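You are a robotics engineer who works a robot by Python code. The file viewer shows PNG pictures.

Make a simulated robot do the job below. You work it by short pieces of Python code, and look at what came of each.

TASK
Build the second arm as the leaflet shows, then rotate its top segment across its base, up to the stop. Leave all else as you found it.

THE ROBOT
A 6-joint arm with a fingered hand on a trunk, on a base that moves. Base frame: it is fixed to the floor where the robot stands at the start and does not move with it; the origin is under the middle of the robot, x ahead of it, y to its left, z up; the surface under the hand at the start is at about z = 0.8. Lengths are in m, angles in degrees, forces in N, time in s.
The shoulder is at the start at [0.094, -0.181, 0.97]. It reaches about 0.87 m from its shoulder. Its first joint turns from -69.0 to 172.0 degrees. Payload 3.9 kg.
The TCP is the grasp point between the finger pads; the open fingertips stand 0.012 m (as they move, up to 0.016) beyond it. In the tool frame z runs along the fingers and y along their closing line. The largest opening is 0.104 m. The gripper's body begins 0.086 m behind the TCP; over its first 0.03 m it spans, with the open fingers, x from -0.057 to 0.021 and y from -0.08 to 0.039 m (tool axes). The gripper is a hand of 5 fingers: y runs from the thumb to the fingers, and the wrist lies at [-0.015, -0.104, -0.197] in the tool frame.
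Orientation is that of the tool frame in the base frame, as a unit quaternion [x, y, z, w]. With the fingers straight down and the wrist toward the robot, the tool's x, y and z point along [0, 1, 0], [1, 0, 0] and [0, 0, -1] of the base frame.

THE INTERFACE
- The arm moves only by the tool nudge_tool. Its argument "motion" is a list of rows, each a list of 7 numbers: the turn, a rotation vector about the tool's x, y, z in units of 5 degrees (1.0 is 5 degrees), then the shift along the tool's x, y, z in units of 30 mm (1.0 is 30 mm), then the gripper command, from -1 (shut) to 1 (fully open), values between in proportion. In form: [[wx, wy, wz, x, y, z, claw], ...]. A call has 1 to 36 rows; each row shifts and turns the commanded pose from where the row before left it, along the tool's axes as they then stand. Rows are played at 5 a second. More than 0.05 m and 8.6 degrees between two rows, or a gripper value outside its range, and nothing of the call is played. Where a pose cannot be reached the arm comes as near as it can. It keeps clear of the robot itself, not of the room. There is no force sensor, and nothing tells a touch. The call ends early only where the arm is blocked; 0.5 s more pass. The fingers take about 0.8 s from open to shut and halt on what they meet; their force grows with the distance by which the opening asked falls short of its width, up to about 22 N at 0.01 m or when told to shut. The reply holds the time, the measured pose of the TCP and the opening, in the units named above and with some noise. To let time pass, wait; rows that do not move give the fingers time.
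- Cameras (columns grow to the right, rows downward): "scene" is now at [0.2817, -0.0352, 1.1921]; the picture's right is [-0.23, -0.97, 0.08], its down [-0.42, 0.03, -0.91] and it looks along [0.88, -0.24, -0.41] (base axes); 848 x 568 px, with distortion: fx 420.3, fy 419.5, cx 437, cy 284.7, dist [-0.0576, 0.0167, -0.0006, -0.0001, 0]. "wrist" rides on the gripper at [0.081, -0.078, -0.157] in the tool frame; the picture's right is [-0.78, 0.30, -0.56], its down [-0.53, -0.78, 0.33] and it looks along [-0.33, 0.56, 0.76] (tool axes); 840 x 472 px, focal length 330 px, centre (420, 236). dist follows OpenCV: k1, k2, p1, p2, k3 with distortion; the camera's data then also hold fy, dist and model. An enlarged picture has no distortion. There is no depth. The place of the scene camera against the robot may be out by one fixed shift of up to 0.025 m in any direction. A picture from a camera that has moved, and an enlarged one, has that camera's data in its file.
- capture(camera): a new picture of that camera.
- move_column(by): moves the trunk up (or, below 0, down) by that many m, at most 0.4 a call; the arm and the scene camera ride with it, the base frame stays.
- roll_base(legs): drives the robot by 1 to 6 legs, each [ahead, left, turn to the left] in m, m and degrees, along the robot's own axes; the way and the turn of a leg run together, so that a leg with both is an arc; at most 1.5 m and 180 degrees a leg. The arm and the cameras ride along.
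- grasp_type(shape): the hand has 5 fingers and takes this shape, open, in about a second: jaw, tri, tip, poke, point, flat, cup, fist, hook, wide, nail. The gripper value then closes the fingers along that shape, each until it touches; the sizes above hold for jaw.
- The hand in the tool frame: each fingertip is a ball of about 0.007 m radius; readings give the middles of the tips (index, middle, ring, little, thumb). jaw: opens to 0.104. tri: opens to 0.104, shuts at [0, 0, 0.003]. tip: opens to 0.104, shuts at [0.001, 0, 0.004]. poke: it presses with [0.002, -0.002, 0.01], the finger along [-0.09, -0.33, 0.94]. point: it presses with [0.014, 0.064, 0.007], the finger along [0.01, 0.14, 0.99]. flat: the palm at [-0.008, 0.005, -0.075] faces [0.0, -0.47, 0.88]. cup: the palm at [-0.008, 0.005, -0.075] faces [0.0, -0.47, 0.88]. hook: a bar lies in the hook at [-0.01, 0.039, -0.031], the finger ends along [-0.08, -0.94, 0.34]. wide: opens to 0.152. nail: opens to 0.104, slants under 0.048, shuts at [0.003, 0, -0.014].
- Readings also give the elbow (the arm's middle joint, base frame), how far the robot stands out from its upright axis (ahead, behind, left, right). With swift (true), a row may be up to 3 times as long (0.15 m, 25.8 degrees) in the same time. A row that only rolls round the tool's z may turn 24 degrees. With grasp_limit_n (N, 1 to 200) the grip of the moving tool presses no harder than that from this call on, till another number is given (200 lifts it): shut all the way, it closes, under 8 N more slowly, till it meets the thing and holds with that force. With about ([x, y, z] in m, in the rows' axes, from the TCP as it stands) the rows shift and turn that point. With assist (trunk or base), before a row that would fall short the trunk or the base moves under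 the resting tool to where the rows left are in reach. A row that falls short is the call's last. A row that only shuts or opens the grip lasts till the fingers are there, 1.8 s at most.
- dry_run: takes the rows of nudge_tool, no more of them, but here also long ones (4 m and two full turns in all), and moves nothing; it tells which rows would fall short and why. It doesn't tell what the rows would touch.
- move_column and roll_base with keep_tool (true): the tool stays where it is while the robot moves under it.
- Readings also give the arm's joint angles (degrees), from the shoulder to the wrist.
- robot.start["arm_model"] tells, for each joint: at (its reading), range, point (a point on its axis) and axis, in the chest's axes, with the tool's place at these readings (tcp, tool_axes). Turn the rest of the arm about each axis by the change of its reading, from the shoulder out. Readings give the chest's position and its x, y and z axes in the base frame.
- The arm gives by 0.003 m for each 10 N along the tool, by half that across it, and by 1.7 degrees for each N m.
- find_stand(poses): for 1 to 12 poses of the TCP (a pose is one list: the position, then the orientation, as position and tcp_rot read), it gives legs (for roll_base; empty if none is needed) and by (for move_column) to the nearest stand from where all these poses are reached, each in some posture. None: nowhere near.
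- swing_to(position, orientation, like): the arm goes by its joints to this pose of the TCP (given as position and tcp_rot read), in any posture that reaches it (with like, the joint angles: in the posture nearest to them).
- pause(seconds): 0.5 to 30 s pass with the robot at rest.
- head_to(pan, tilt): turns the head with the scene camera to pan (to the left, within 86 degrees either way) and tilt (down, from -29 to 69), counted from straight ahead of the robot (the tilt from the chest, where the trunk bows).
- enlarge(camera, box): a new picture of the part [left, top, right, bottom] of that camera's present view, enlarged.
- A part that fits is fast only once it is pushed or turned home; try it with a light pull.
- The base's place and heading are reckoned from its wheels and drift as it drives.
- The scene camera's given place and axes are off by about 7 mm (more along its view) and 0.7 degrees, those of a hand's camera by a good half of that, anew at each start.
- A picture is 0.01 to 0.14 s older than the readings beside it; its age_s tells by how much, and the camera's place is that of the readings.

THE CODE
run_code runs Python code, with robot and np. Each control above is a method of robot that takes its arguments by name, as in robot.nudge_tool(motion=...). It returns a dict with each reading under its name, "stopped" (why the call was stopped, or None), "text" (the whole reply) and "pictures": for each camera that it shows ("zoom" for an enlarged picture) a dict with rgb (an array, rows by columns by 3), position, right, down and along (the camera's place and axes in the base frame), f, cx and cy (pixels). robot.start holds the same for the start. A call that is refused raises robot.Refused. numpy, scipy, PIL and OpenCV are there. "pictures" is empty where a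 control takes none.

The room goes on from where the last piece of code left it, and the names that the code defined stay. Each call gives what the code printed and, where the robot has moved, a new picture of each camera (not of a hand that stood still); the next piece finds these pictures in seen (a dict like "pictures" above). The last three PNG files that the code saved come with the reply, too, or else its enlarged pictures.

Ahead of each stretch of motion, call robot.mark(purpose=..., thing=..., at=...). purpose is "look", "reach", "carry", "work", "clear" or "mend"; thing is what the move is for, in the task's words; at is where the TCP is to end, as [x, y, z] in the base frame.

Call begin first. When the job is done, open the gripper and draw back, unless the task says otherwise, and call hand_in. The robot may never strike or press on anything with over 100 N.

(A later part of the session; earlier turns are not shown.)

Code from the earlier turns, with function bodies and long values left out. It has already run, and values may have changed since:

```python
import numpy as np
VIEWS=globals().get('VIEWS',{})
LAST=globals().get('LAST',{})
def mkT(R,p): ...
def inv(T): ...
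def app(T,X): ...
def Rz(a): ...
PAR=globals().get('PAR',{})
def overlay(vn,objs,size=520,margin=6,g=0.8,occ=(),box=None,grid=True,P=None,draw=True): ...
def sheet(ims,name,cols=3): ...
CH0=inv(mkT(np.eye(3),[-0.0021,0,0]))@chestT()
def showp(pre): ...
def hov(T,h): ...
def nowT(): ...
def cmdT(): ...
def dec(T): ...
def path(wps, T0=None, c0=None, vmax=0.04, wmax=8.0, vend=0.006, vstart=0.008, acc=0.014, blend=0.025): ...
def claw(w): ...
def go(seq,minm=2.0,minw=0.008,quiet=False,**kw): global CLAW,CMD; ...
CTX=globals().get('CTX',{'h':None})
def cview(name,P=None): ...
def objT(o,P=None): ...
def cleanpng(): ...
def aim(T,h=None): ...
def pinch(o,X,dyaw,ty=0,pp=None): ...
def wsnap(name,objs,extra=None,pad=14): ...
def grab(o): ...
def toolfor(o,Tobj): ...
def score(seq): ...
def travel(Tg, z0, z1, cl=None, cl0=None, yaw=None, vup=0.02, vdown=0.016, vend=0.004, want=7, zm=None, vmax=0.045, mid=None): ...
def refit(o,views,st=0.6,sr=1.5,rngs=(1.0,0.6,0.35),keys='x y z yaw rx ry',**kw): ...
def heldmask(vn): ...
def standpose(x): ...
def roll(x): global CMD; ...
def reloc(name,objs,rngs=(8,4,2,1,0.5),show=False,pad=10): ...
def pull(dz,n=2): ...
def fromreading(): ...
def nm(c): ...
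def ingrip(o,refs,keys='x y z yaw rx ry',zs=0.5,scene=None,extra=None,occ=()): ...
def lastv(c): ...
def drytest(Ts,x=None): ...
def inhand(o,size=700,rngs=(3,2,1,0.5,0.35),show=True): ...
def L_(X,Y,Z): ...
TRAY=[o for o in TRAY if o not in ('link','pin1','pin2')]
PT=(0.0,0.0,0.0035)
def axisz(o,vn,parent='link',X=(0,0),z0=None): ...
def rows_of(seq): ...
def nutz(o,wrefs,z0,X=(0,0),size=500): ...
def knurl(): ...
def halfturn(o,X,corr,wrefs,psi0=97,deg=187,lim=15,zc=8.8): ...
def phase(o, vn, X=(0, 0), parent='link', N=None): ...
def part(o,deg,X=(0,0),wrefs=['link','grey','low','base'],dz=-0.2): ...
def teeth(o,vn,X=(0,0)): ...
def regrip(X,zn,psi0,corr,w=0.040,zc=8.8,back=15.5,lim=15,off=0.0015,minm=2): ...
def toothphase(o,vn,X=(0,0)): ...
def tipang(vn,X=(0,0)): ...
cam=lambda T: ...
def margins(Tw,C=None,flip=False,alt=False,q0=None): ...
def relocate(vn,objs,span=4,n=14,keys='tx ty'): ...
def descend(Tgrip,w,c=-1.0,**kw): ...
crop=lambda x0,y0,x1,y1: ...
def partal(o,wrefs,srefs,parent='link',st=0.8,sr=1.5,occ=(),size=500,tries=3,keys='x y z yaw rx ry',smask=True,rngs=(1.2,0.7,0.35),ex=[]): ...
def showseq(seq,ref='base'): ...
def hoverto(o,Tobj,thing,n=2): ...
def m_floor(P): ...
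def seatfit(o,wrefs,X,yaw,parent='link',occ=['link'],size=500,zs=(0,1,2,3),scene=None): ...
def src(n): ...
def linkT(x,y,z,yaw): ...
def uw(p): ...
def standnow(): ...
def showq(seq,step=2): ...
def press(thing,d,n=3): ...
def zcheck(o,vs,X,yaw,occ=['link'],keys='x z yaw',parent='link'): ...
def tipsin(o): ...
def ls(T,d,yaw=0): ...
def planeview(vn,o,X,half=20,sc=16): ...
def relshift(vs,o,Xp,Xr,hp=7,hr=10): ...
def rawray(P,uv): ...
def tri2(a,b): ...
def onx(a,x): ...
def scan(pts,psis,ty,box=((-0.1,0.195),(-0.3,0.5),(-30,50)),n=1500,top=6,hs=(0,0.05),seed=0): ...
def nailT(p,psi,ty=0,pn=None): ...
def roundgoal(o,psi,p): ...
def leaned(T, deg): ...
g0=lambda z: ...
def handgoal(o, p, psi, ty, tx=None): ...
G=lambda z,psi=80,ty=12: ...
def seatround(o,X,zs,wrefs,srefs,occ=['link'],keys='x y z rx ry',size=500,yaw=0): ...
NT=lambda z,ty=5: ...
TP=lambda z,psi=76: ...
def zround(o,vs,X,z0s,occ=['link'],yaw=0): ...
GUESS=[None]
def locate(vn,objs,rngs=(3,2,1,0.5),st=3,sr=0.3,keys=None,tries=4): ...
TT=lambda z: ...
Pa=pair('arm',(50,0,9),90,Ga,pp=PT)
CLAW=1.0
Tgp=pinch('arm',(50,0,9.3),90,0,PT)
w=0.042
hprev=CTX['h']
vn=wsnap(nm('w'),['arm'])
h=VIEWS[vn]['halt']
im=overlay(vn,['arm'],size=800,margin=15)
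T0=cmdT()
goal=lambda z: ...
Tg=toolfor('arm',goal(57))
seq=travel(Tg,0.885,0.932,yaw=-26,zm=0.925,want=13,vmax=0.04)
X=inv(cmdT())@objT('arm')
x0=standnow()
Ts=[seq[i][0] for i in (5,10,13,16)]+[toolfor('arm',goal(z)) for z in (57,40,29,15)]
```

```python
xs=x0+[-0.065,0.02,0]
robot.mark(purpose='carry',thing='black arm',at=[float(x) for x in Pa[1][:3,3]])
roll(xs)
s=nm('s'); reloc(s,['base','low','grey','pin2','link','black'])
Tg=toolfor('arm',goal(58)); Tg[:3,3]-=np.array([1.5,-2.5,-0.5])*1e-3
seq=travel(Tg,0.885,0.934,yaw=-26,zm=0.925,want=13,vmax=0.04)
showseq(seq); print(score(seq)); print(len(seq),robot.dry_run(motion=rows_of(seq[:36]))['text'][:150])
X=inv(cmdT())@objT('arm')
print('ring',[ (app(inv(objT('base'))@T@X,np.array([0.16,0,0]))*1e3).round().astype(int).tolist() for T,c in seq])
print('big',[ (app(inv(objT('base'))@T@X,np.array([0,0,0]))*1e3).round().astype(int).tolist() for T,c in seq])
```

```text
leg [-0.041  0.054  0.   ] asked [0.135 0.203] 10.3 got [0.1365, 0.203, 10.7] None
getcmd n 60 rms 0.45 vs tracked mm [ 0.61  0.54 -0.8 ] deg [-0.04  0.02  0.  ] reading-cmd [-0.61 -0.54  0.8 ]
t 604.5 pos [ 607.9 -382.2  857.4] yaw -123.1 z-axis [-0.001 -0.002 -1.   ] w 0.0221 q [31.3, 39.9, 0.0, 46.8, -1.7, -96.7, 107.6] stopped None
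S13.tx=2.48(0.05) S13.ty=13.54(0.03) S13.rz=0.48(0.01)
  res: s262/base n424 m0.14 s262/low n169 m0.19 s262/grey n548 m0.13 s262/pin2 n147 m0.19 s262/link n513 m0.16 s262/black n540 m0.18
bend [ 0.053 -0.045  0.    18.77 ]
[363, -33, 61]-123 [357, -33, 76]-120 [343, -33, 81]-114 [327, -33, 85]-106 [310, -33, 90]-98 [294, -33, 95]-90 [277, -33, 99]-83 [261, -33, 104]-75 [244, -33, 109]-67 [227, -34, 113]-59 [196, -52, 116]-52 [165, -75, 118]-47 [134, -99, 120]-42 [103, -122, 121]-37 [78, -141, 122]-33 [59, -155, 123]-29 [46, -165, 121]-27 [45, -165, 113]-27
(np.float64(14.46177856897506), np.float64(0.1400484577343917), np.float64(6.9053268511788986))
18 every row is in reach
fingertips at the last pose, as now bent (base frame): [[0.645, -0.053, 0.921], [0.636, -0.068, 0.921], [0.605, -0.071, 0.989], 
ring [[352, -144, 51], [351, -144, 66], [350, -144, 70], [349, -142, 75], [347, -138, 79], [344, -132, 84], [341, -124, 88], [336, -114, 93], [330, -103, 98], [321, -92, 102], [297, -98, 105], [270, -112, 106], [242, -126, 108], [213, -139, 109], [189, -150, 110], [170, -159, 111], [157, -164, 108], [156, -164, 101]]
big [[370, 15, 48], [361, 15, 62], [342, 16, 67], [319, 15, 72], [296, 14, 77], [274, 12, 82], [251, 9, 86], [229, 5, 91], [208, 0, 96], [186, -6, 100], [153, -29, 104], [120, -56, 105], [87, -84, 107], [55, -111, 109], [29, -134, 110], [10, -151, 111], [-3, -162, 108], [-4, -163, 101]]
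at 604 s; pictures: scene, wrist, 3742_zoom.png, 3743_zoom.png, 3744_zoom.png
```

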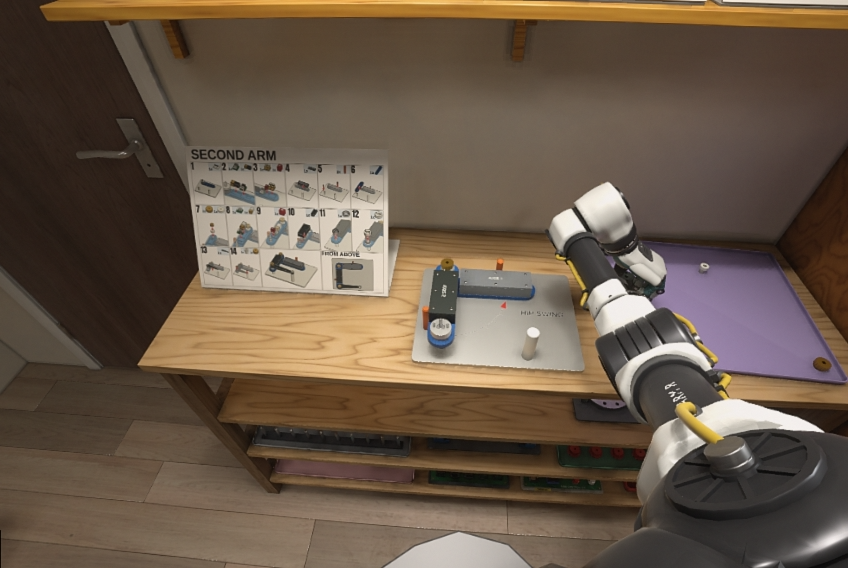

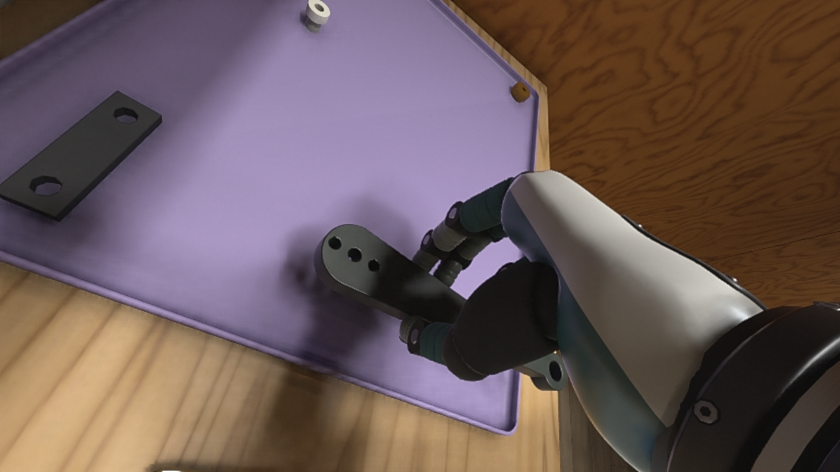

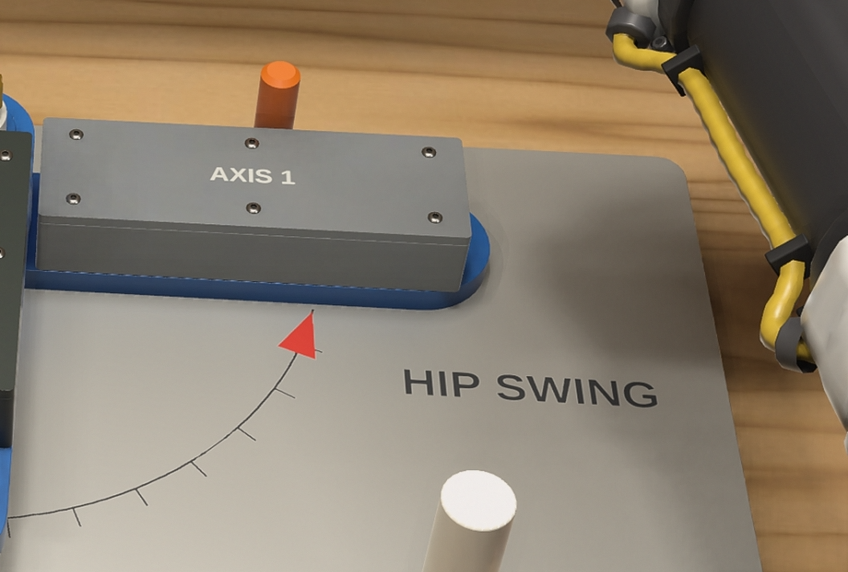

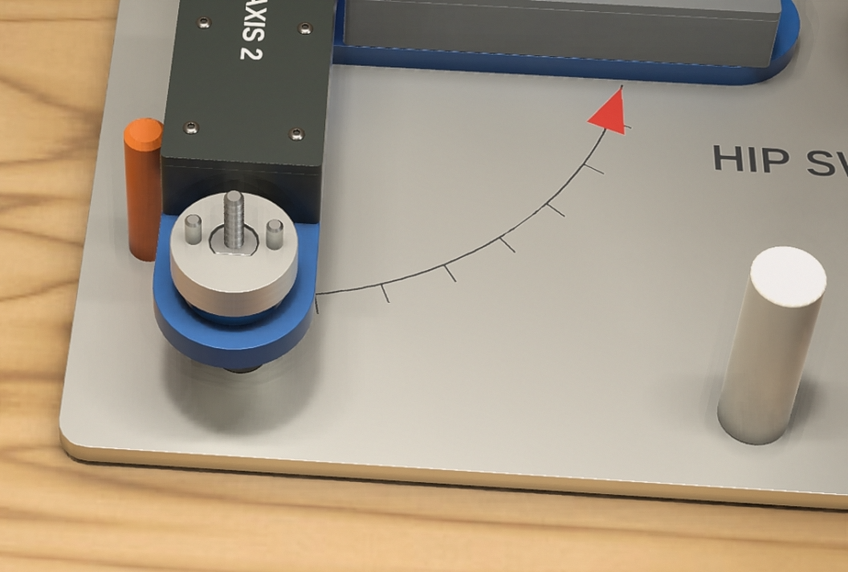

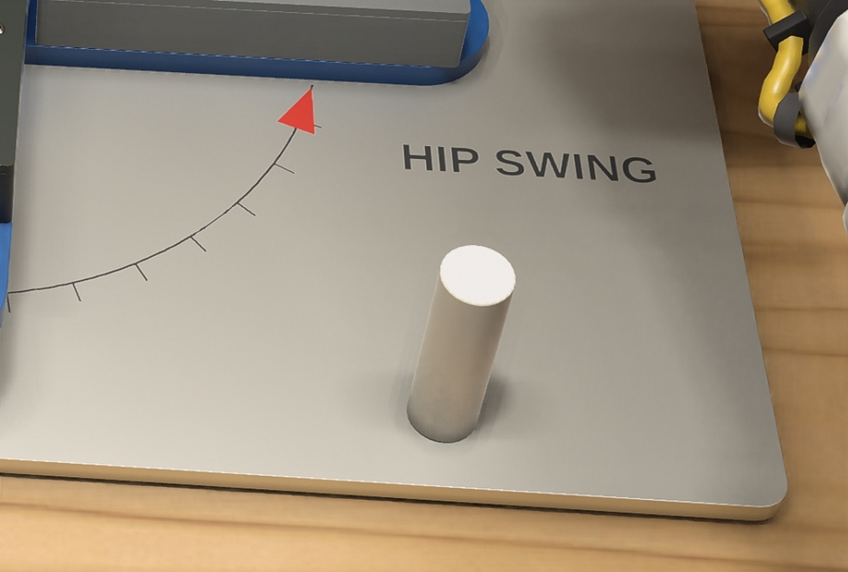

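```python
robot.mark(purpose='carry',thing='black arm',at=[float(x) for x in Tg[:3,3]])
go(seq); GUESS[0]=[1.5,-2.5,-0.5]
R7=['link','black','base','hub','pin1']
ims=partal('arm',R7,['link','black','base','grey'],occ=['link'],st=1.5,sr=2,rngs=(2,1.2,0.7,0.35),smask=False,size=800)
showp(CTX['h']+'.'); showp('arm.'); tipsin('arm')
cleanpng(); sheet(ims,'m.png'); sheet([overlay(lastv('w'),R7,size=900,occ=['black','hub','arm'])],'a.png'); cview(lastv('w'))
```

```text
rows 18 min margin 14 at 2 end 25 wall 0.140 max dq 7 end q [  5  13   0 118 -11 -90  38]
t 608.5 pos [623.  -38.6 923.9] yaw -27.3 z-axis [ 0.056 -0.003 -0.998] w 0.0221 q [4.7, 12.7, 0.0, 119.4, -11.8, -91.0, 38.0] stopped None
   meas-cmd mm [-1.9  -1.19  0.75] deg(tool) [0.07 0.04 0.14]
H166.tx=-0.66(0.06) H166.ty=-2.77(0.06) H166.tz=-0.03(0.12) H166.rx=-0.31(0.04) H166.ry=0.10(0.05) H166.rz=-0.11(0.02)
  res: w263/link n398 m0.07 w263/black n440 m0.06 w263/base n158 m0.13 w263/hub n148 m0.11 w263/pin1 n240 m0.15
s264.tx=0.42(0.29) s264.ty=-0.00(0.31) s264.tz=-0.45(0.31) s264.rx=-0.01(0.02) s264.ry=0.01(0.02) s264.rz=-0.05(0.02)
  res: s264/link n227 m0.27 s264/black n126 m0.20 s264/base n364 m0.15 s264/grey n171 m0.20
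arm.x=-0.98(0.22) arm.y=48.65(0.09) arm.z=-13.52(0.43) arm.yaw=-89.81(0.08) arm.rx=-0.83(0.14) arm.ry=2.72(0.30)
  res: w263/arm n340 m0.11 s264/arm n244 m0.14
arm in link: xyz [163.5    1.07  58.52] yaw 88.87 lean x 0.35 y 0.11 deg
H166.tx=-0.7 H166.ty=-2.8 H166.tz=-0.0 H166.rx=-0.3 H166.ry=0.1 H166.rz=-0.1
arm.x=-1.0 arm.y=48.7 arm.z=-13.5 arm.yaw=-89.8 arm.rx=-0.8 arm.ry=2.7
[[40.9, 19.2, 9.8], [57.6, 18.6, 10.1], [48.3, -19.5, 8.1]]
at 608 s; pictures: scene, wrist, m.png, a.png
```

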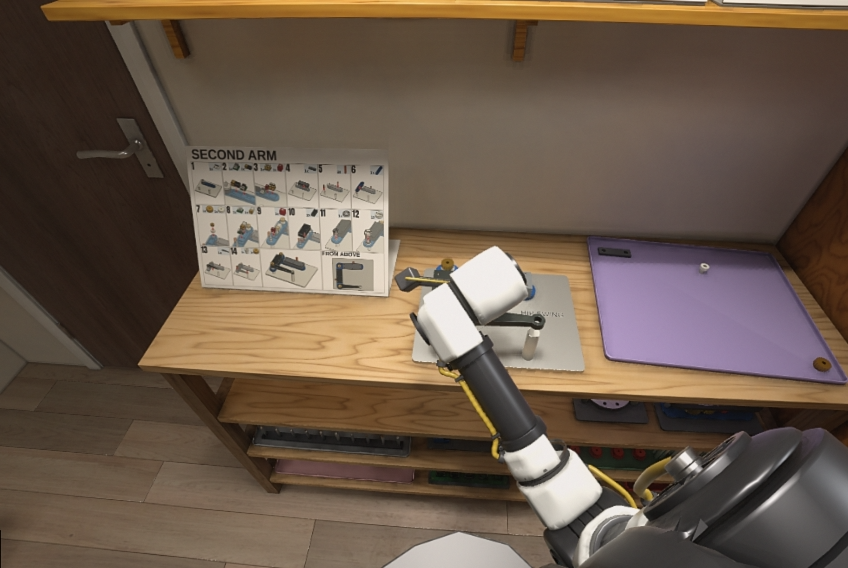

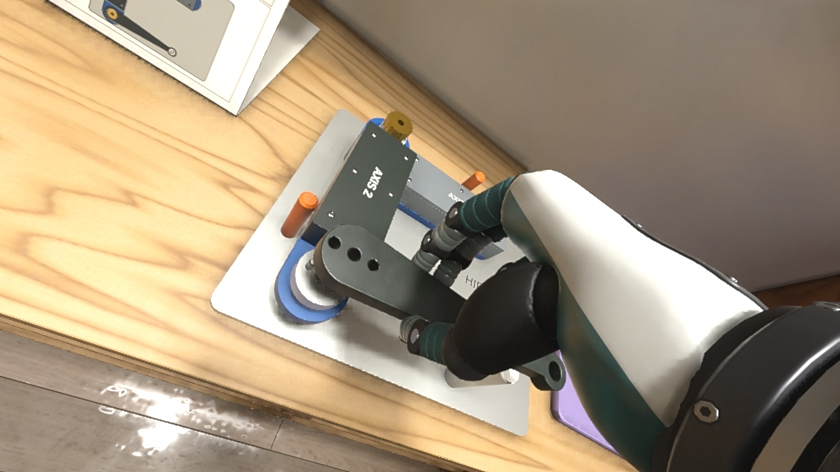

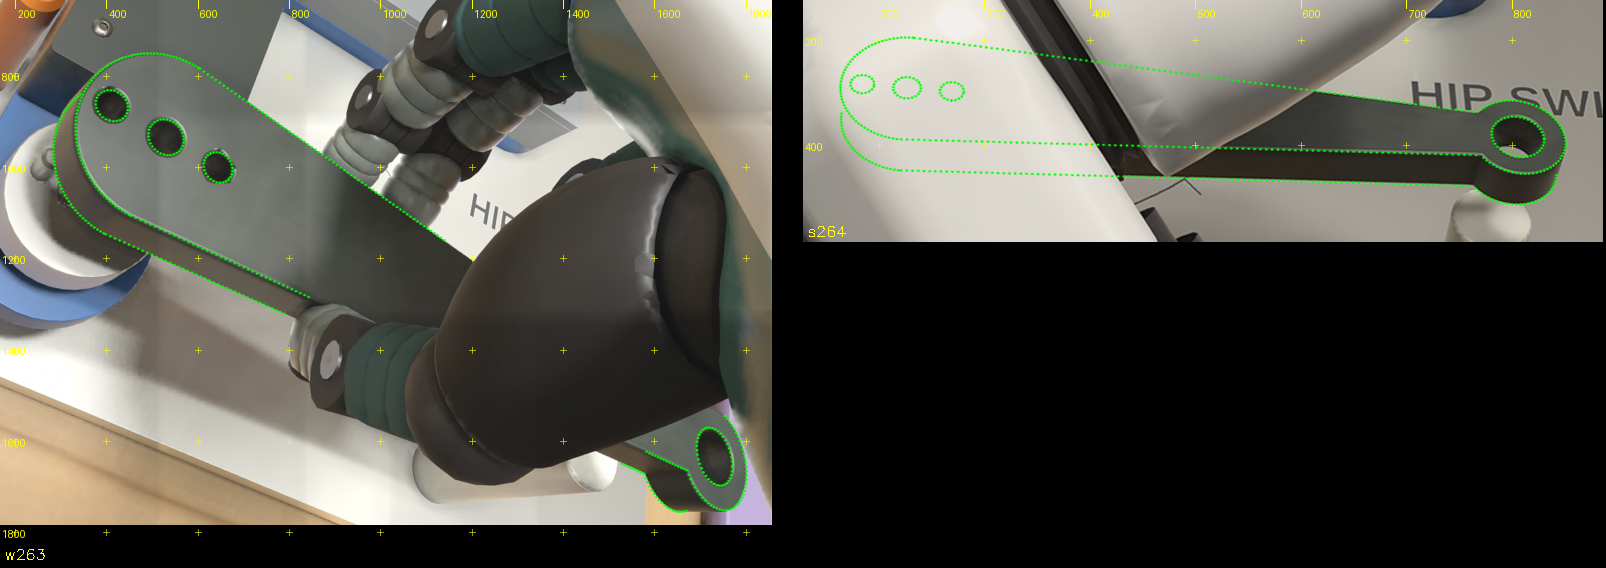

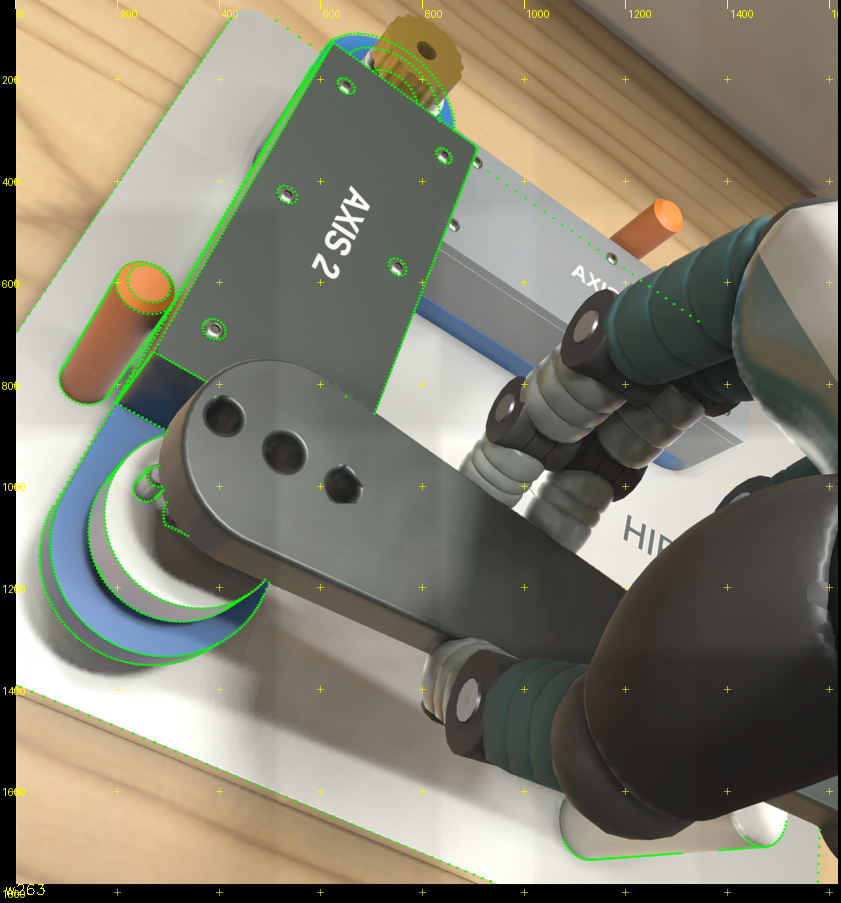

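```python
hoverto('arm',goal(53.3),'black arm')
ims=partal('arm',R7,['link','black','base','grey'],occ=['link'],st=0.4,sr=0.6,smask=False,size=800)
showp(CTX['h']+'.'); showp('arm.')
cleanpng(); sheet(ims[:1],'m.png')
```

```text
rows 2 min margin 25 at 0 end 26 wall 0.320 max dq 2 end q [  5  13   0 117 -10 -89  37]
t 609.2 pos [627.  -37.3 919.1] yaw -26.1 z-axis [ 0.049  0.    -0.999] w 0.0223 q [4.9, 13.2, 0.0, 118.5, -10.2, -90.3, 37.4] stopped None
   meas-cmd mm [-0.16 -0.07  1.07] deg(tool) [0.14 0.11 0.04]
H167.tx=0.21(0.06) H167.ty=-2.33(0.05) H167.tz=0.38(0.11) H167.rx=-0.10(0.04) H167.ry=0.17(0.04) H167.rz=0.01(0.02)
  res: w265/link n375 m0.07 w265/black n430 m0.06 w265/base n171 m0.10 w265/hub n120 m0.09 w265/pin1 n238 m0.15
s266.tx=0.47(0.28) s266.ty=-0.15(0.30) s266.tz=-0.27(0.30) s266.rx=-0.02(0.02) s266.ry=0.01(0.02) s266.rz=-0.05(0.02)
  res: s266/link n230 m0.21 s266/black n121 m0.21 s266/base n377 m0.15 s266/grey n183 m0.21
arm.x=-1.67(0.15) arm.y=48.49(0.07) arm.z=-13.78(0.28) arm.yaw=-88.81(0.06) arm.rx=-0.94(0.10) arm.ry=2.91(0.28)
  res: w265/arm n328 m0.10 s266/arm n238 m0.12
arm in link: xyz [162.8   -0.66  53.55] yaw 91.12 lean x -0.35 y 0.04 deg
H167.tx=0.2 H167.ty=-2.3 H167.tz=0.4 H167.rx=-0.1 H167.ry=0.2 H167.rz=0.0
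arm.x=-1.7 arm.y=48.5 arm.z=-13.8 arm.yaw=-88.8 arm.rx=-0.9 arm.ry=2.9
at 609 s; pictures: scene, wrist, m.png
```

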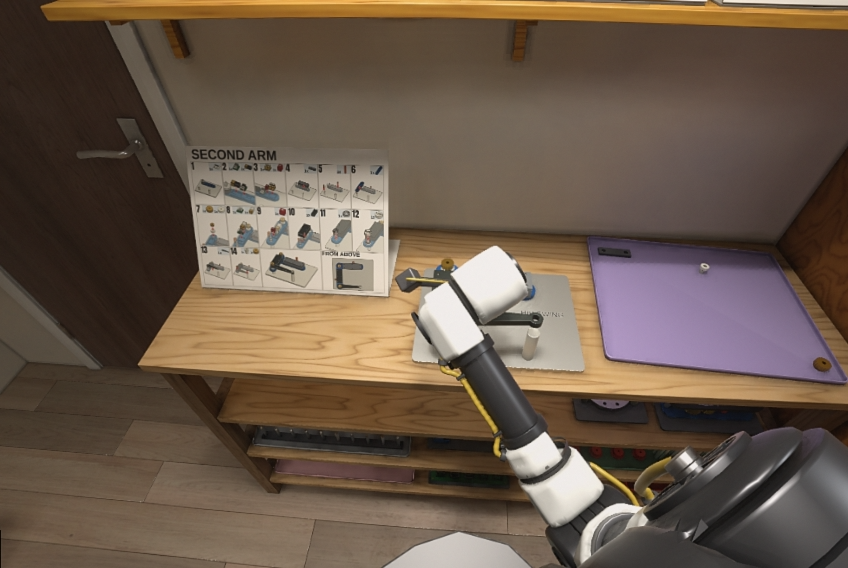

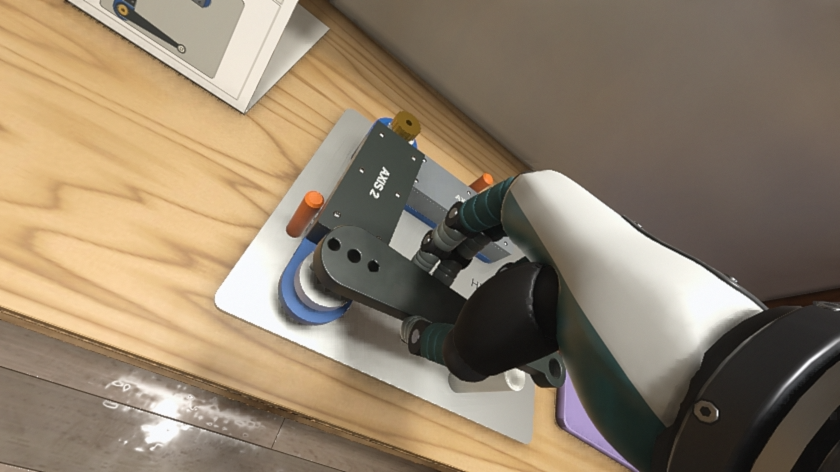

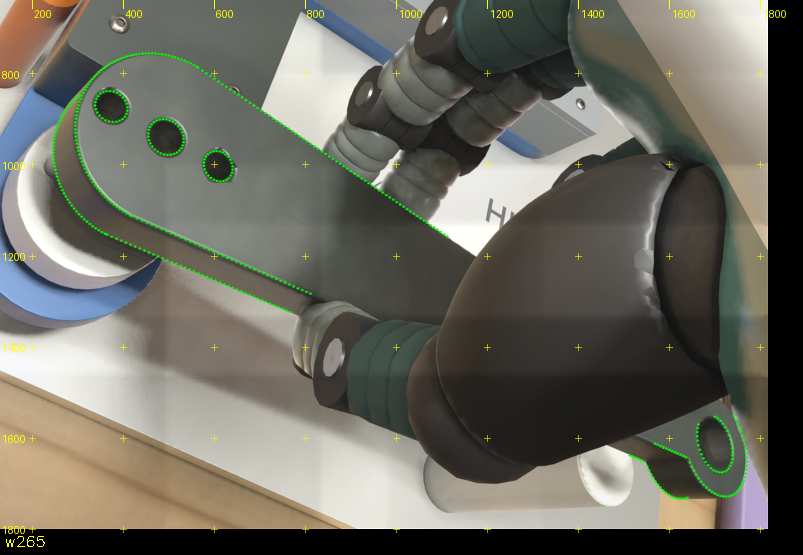

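```python
PAR.update({'arm.x':-1.4,'arm.y':48.55,'arm.yaw':-89.2,'arm.z':-13.7})
TT=lambda z:aim(toolfor('arm',goal(z)))
robot.mark(purpose='work',thing='black arm',at=[float(x) for x in TT(29)[:3,3]])
def dev(): return (nowT()[:3,3]-cmdT()[:3,3])*1e3
d0=dev()
go([(TT(z),CLAW) for z in (52.5,51.2,49.6,48,46.8)])
e=dev()[2]-d0[2]; print('held up by',e)
if e<1.5:
    go([(TT(z),CLAW) for z in (44,41.5,40)])
ims=partal('arm',R7,['link','black','base','grey'],occ=['link'],st=0.5,sr=0.8,smask=False,size=800)
showp(CTX['h']+'.'); showp('arm.')
cleanpng(); sheet(ims[:1],'m.png')
```

```text
rows 5 min margin 26 at 0 end 27 wall 0.321 max dq 1 end q [  4  13   0 117 -11 -88  38]
t 610.5 pos [626.4 -39.1 911.1] yaw -26.5 z-axis [ 0.057  0.    -0.998] w 0.0223 q [3.9, 12.9, 0.0, 117.8, -11.1, -88.5, 38.2] stopped None
   meas-cmd mm [ 0.24 -1.46 -0.12] deg(tool) [ 0.12  0.35 -0.27]
held up by -1.1925697356824916
rows 3 min margin 27 at 0 end 28 wall 0.321 max dq 1 end q [  4  12   0 116 -12 -87  38]
t 611.4 pos [625.8 -39.  904.3] yaw -26.5 z-axis [ 0.057  0.    -0.998] w 0.0216 q [3.2, 12.8, 0.0, 117.2, -11.3, -87.3, 38.6] stopped None
   meas-cmd mm [-0.36 -1.37 -0.12] deg(tool) [ 0.12  0.35 -0.27]
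H168.tx=0.34(0.05) H168.ty=-3.05(0.05) H168.tz=-0.13(0.12) H168.rx=-0.14(0.05) H168.ry=0.06(0.05) H168.rz=0.16(0.02)
  res: w267/link n364 m0.09 w267/black n459 m0.06 w267/base n141 m0.13 w267/hub n103 m0.14 w267/pin1 n215 m0.19
s268.tx=0.56(0.29) s268.ty=0.21(0.30) s268.tz=-0.34(0.30) s268.rx=-0.01(0.02) s268.ry=0.03(0.02) s268.rz=-0.06(0.02)
  res: s268/link n200 m0.25 s268/black n222 m0.20 s268/base n364 m0.13 s268/grey n239 m0.15
arm.x=-1.55(0.17) arm.y=48.57(0.08) arm.z=-13.73(0.32) arm.yaw=-88.94(0.06) arm.rx=-0.59(0.11) arm.ry=3.04(0.29)
  res: w267/arm n317 m0.10 s268/arm n230 m0.13
arm in link: xyz [162.39   0.57  39.47] yaw 90.42 lean x -0.02 y 0.37 deg
H168.tx=0.3 H168.ty=-3.0 H168.tz=-0.1 H168.rx=-0.1 H168.ry=0.1 H168.rz=0.2
arm.x=-1.5 arm.y=48.6 arm.z=-13.7 arm.yaw=-88.9 arm.rx=-0.6 arm.ry=3.0
at 611 s; pictures: scene, wrist, m.png
```

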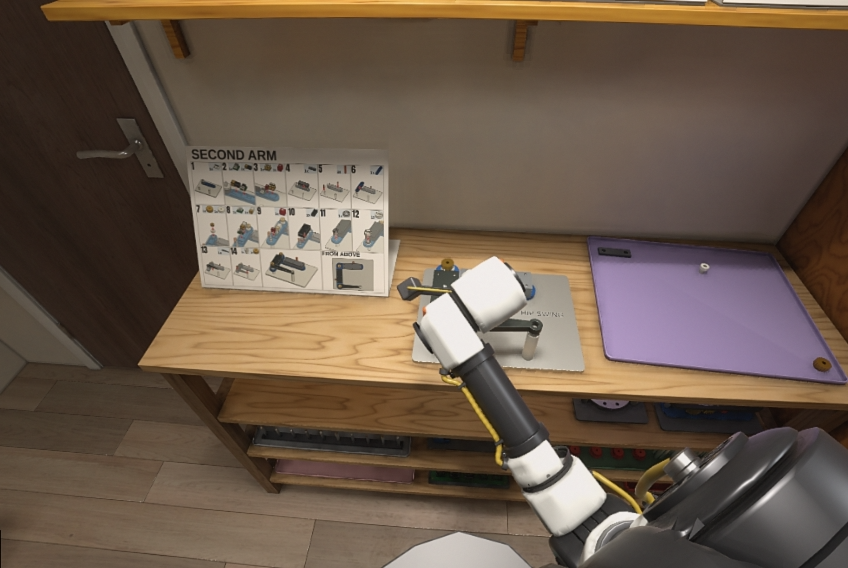

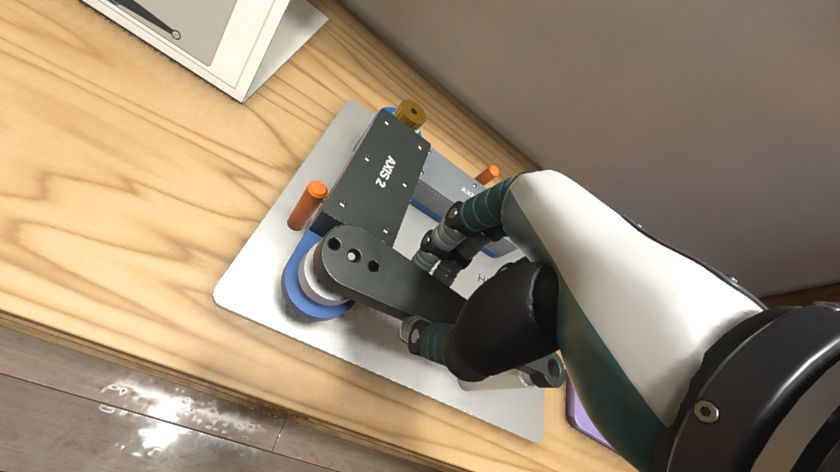

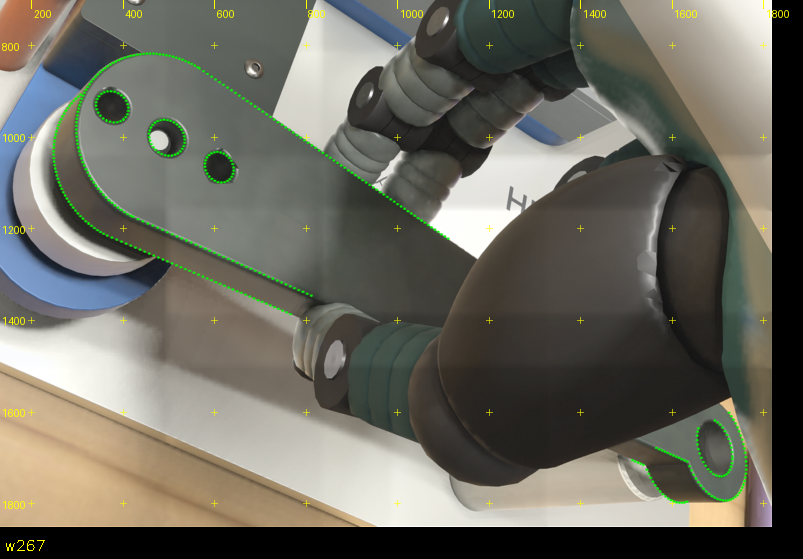

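```python
d0=dev()
go([(TT(z),CLAW) for z in (38.6,37.4,36,34.6,33.6)])
e=dev()[2]-d0[2]; print('held up by',e)
if e<1.5:
    go([(TT(z),CLAW) for z in (31.8,30,28.8)])
ims=partal('arm',R7,['link','black','base','grey'],occ=['link'],st=0.5,sr=0.8,smask=False,size=800)
showp(CTX['h']+'.'); showp('arm.'); V1=lastv('w')
cleanpng(); sheet(ims,'m.png')
```

```text
rows 5 min margin 28 at 0 end 29 wall 0.321 max dq 1 end q [  4  11   0 115 -13 -86  38]
t 612.7 pos [624.8 -36.5 899.6] yaw -27.1 z-axis [ 0.057 -0.009 -0.998] w 0.0216 q [3.1, 11.6, 0.0, 116.5, -12.9, -86.7, 38.5] stopped None
   meas-cmd mm [-1.18  0.3   0.73] deg(tool) [-0.13  0.29 -0.02]
held up by 0.8497939011054001
rows 3 min margin 29 at 0 end 30 wall 0.321 max dq 2 end q [  3  11   0 114 -13 -85  39]
t 613.6 pos [624.3 -37.5 895.4] yaw -27.1 z-axis [ 0.056 -0.01  -0.998] w 0.022 q [2.9, 11.3, 0.0, 115.8, -13.3, -85.9, 38.5] stopped None
   meas-cmd mm [-1.67 -0.7   1.33] deg(tool) [-0.07  0.19 -0.02]
H169.tx=-0.55(0.05) H169.ty=-3.01(0.05) H169.tz=1.32(0.11) H169.rx=-0.09(0.04) H169.ry=0.07(0.04) H169.rz=0.10(0.02)
  res: w269/link n347 m0.06 w269/black n508 m0.05 w269/base n143 m0.15 w269/hub n97 m0.10 w269/pin1 n239 m0.11
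s270.tx=0.56(0.29) s270.ty=-0.07(0.29) s270.tz=-0.56(0.29) s270.rx=-0.01(0.02) s270.ry=0.02(0.02) s270.rz=-0.07(0.02)
  res: s270/link n208 m0.27 s270/black n248 m0.13 s270/base n318 m0.16 s270/grey n299 m0.12
arm.x=-0.75(0.18) arm.y=49.02(0.08) arm.z=-13.10(0.33) arm.yaw=-90.04(0.07) arm.rx=-0.37(0.11) arm.ry=3.48(0.32)
  res: w269/arm n308 m0.08 s270/arm n221 m0.21
arm in link: xyz [162.56  -0.08  30.96] yaw 88.84 lean x -0.47 y 0.26 deg
H169.tx=-0.6 H169.ty=-3.0 H169.tz=1.3 H169.rx=-0.1 H169.ry=0.1 H169.rz=0.1
arm.x=-0.7 arm.y=49.0 arm.z=-13.1 arm.yaw=-90.0 arm.rx=-0.4 arm.ry=3.5
at 614 s; pictures: scene, wrist, m.png
```

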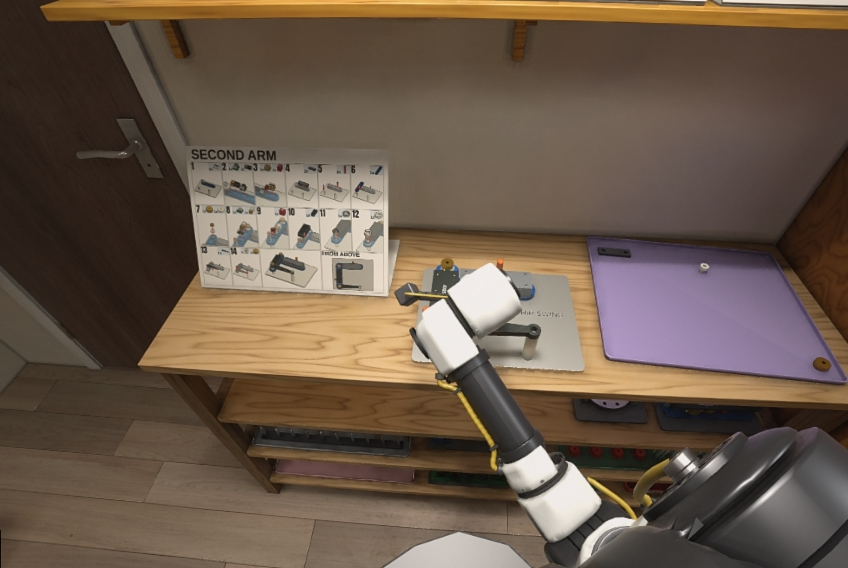

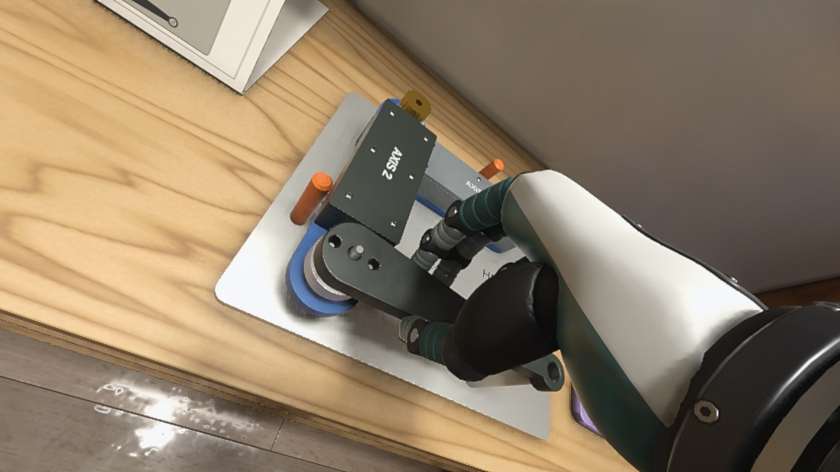

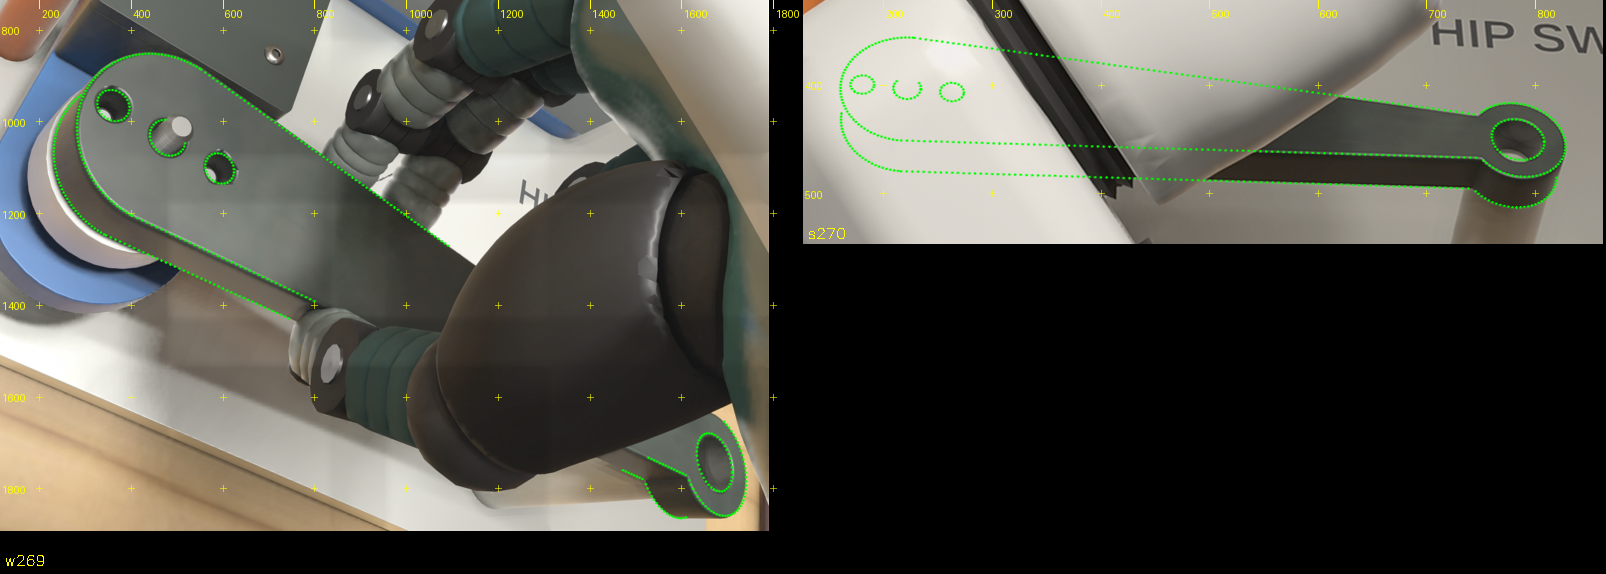

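```python
T0=cmdT(); c=L_(162.57,0,30)+np.array([0.0005,0.003,0])
def about(T,c,deg):
    R=mkT(Rz(deg),np.zeros(3)); R[:3,3]=c-Rz(deg)@c; return R@T
seq=[(hov(about(T0,c,a),-z*1e-3),CLAW) for a,z in ((0.6,0.3),(0.9,2),(0.9,4.3),(0.9,6.7),(0.9,9),(0.9,9))]
robot.mark(purpose='work',thing='black arm',at=[float(x) for x in seq[-1][0][:3,3]])
go(seq,grasp_limit_n=22); GUESS[0][2]+=7
print(LAST['width'],np.round(np.array(LAST['fingertips'])*1e3,1).tolist())
ims=partal('arm',R7,['link','black','base','grey'],occ=['link'],st=1,sr=1.2,smask=False,size=800,rngs=(2,1.2,0.7,0.35))
showp(CTX['h']+'.'); showp('arm.'); V2=lastv('w')
cleanpng(); sheet(ims,'m.png')
```

```text
rows 6 min margin 30 at 0 end 30 wall 0.320 max dq 1 end q [  3  12   0 113 -12 -83  39]
t 614.9 pos [624.7 -38.2 893.9] yaw -26.4 z-axis [ 0.062 -0.013 -0.998] w 0.022 q [2.5, 11.8, 0.0, 115.3, -12.8, -84.5, 38.5] stopped None
   meas-cmd mm [-1.96 -1.06  8.83] deg(tool) [-0.5   0.18  0.15]
0.022 [[9.8, 18.8, 4.0], [-8.3, 17.3, 3.3], [-24.6, -3.1, -66.2], [-37.5, -4.9, -71.4], [0.9, -19.0, 1.9]]
H170.tx=-0.85(0.05) H170.ty=-3.58(0.05) H170.tz=8.16(0.11) H170.rx=-0.26(0.04) H170.ry=-0.37(0.04) H170.rz=-0.11(0.02)
  res: w271/link n352 m0.06 w271/black n511 m0.05 w271/base n153 m0.15 w271/hub n97 m0.11 w271/pin1 n240 m0.12
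s272.tx=0.61(0.29) s272.ty=-0.13(0.29) s272.tz=-0.51(0.29) s272.rx=-0.02(0.02) s272.ry=0.01(0.02) s272.rz=-0.06(0.02)
  res: s272/link n212 m0.33 s272/black n275 m0.13 s272/base n325 m0.16 s272/grey n330 m0.12
arm.x=-0.82(0.23) arm.y=49.50(0.08) arm.z=-12.35(0.42) arm.yaw=-90.05(0.08) arm.rx=-0.89(0.14) arm.ry=4.51(0.31)
  res: w271/arm n338 m0.10 s272/arm n222 m0.13
arm in link: xyz [162.43   0.07  29.58] yaw 89.52 lean x -1.04 y -0.21 deg
H170.tx=-0.9 H170.ty=-3.6 H170.tz=8.2 H170.rx=-0.3 H170.ry=-0.4 H170.rz=-0.1
arm.x=-0.8 arm.y=49.5 arm.z=-12.4 arm.yaw=-90.1 arm.rx=-0.9 arm.ry=4.5
at 615 s; pictures: scene, wrist, m.png
```

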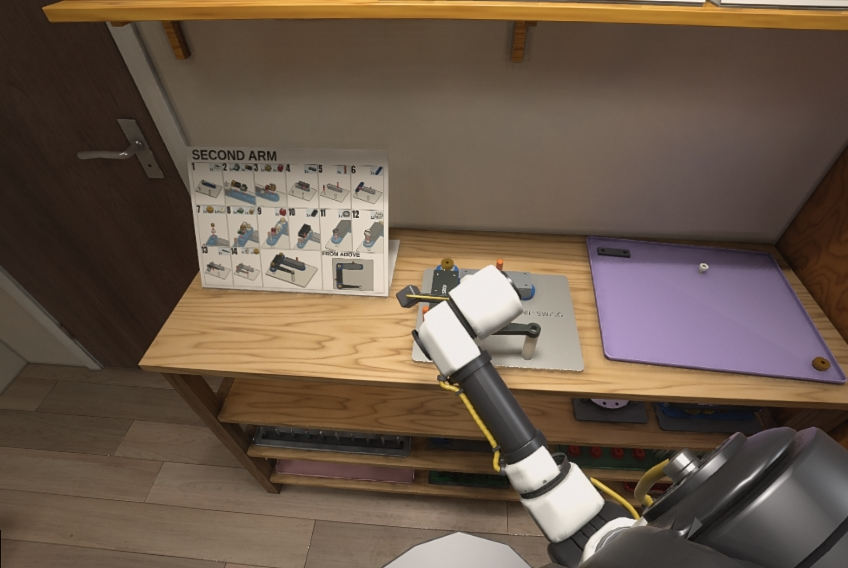

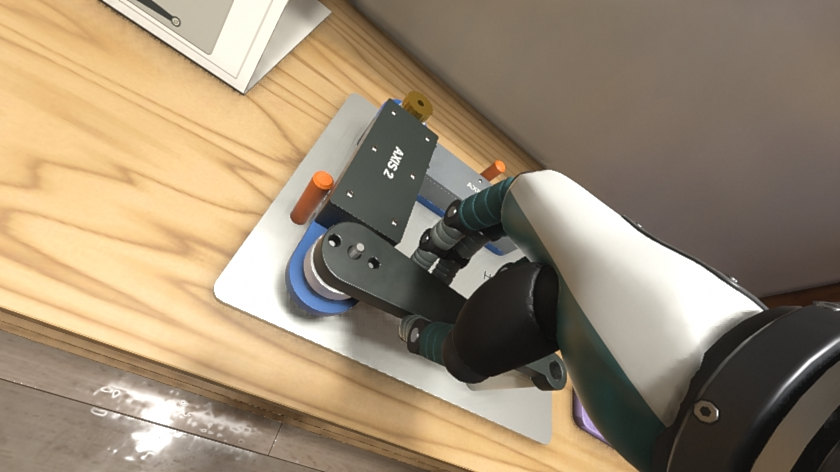

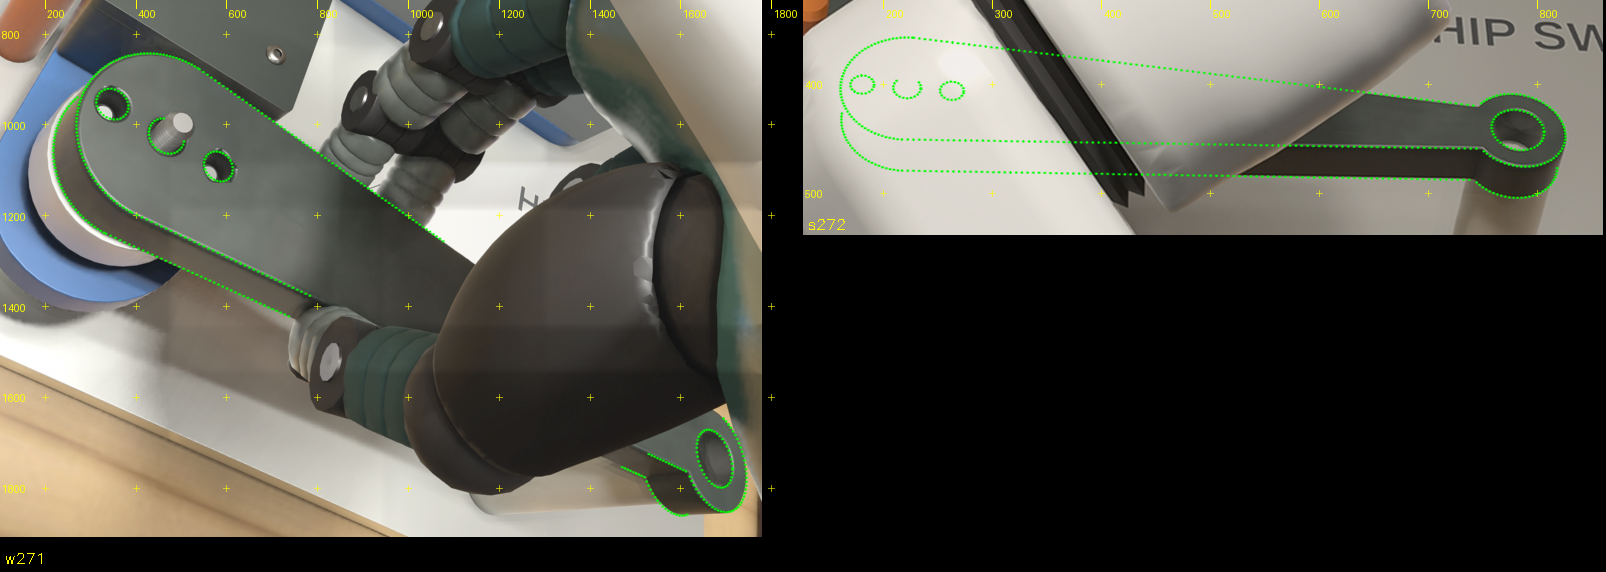

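```python
robot.mark(purpose='work',thing='black arm',at=[float(x) for x in hov(cmdT(),0.0108)[:3,3]])
pull(10.8,3); GUESS[0][2]=-2
ims=partal('arm',R7,['link','black','base','grey'],occ=['link'],st=1,sr=1.2,smask=False,size=800,rngs=(2,1.2,0.7,0.35))
showp(CTX['h']+'.'); showp('arm.'); V3=lastv('w')
zcheck('arm',[V1,V2,V3],(162.5,0,29.6),89.5,keys='x z yaw')
cleanpng(); sheet(ims,'m.png')
```

```text
rows 4 min margin 30 at 3 end 30 wall 0.320 max dq 2 end q [  4  12   0 114 -12 -85  38]
pull 10.8 mm: hand moved [-0.1 -0.2  0.6] w 0.021
H171.tx=-0.71(0.05) H171.ty=-3.73(0.04) H171.tz=-1.40(0.11) H171.rx=-0.13(0.04) H171.ry=0.30(0.04) H171.rz=-0.05(0.02)
  res: w273/link n357 m0.06 w273/black n504 m0.05 w273/base n148 m0.14 w273/hub n96 m0.11 w273/pin1 n239 m0.13
s274.tx=0.60(0.29) s274.ty=-0.01(0.30) s274.tz=-0.51(0.29) s274.rx=-0.01(0.02) s274.ry=0.02(0.02) s274.rz=-0.07(0.02)
  res: s274/link n184 m0.26 s274/black n242 m0.15 s274/base n333 m0.16 s274/grey n292 m0.13
arm.x=-1.27(0.22) arm.y=49.66(0.08) arm.z=-12.76(0.41) arm.yaw=-89.97(0.08) arm.rx=-0.68(0.14) arm.ry=4.57(0.29)
  res: w273/arm n343 m0.08 s274/arm n225 m0.13
arm in link: xyz [162.84   0.02  30.24] yaw 89.66 lean x -1.74 y -0.18 deg
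H171.tx=-0.7 H171.ty=-3.7 H171.tz=-1.4 H171.rx=-0.1 H171.ry=0.3 H171.rz=-0.1
arm.x=-1.3 arm.y=49.7 arm.z=-12.8 arm.yaw=-90.0 arm.rx=-0.7 arm.ry=4.6
w269 x=162.07 z=30.11 yaw=88.78
w271 x=162.78 z=30.25 yaw=89.75
w273 x=162.71 z=30.19 yaw=89.65
at 616 s; pictures: scene, wrist, m.png
```

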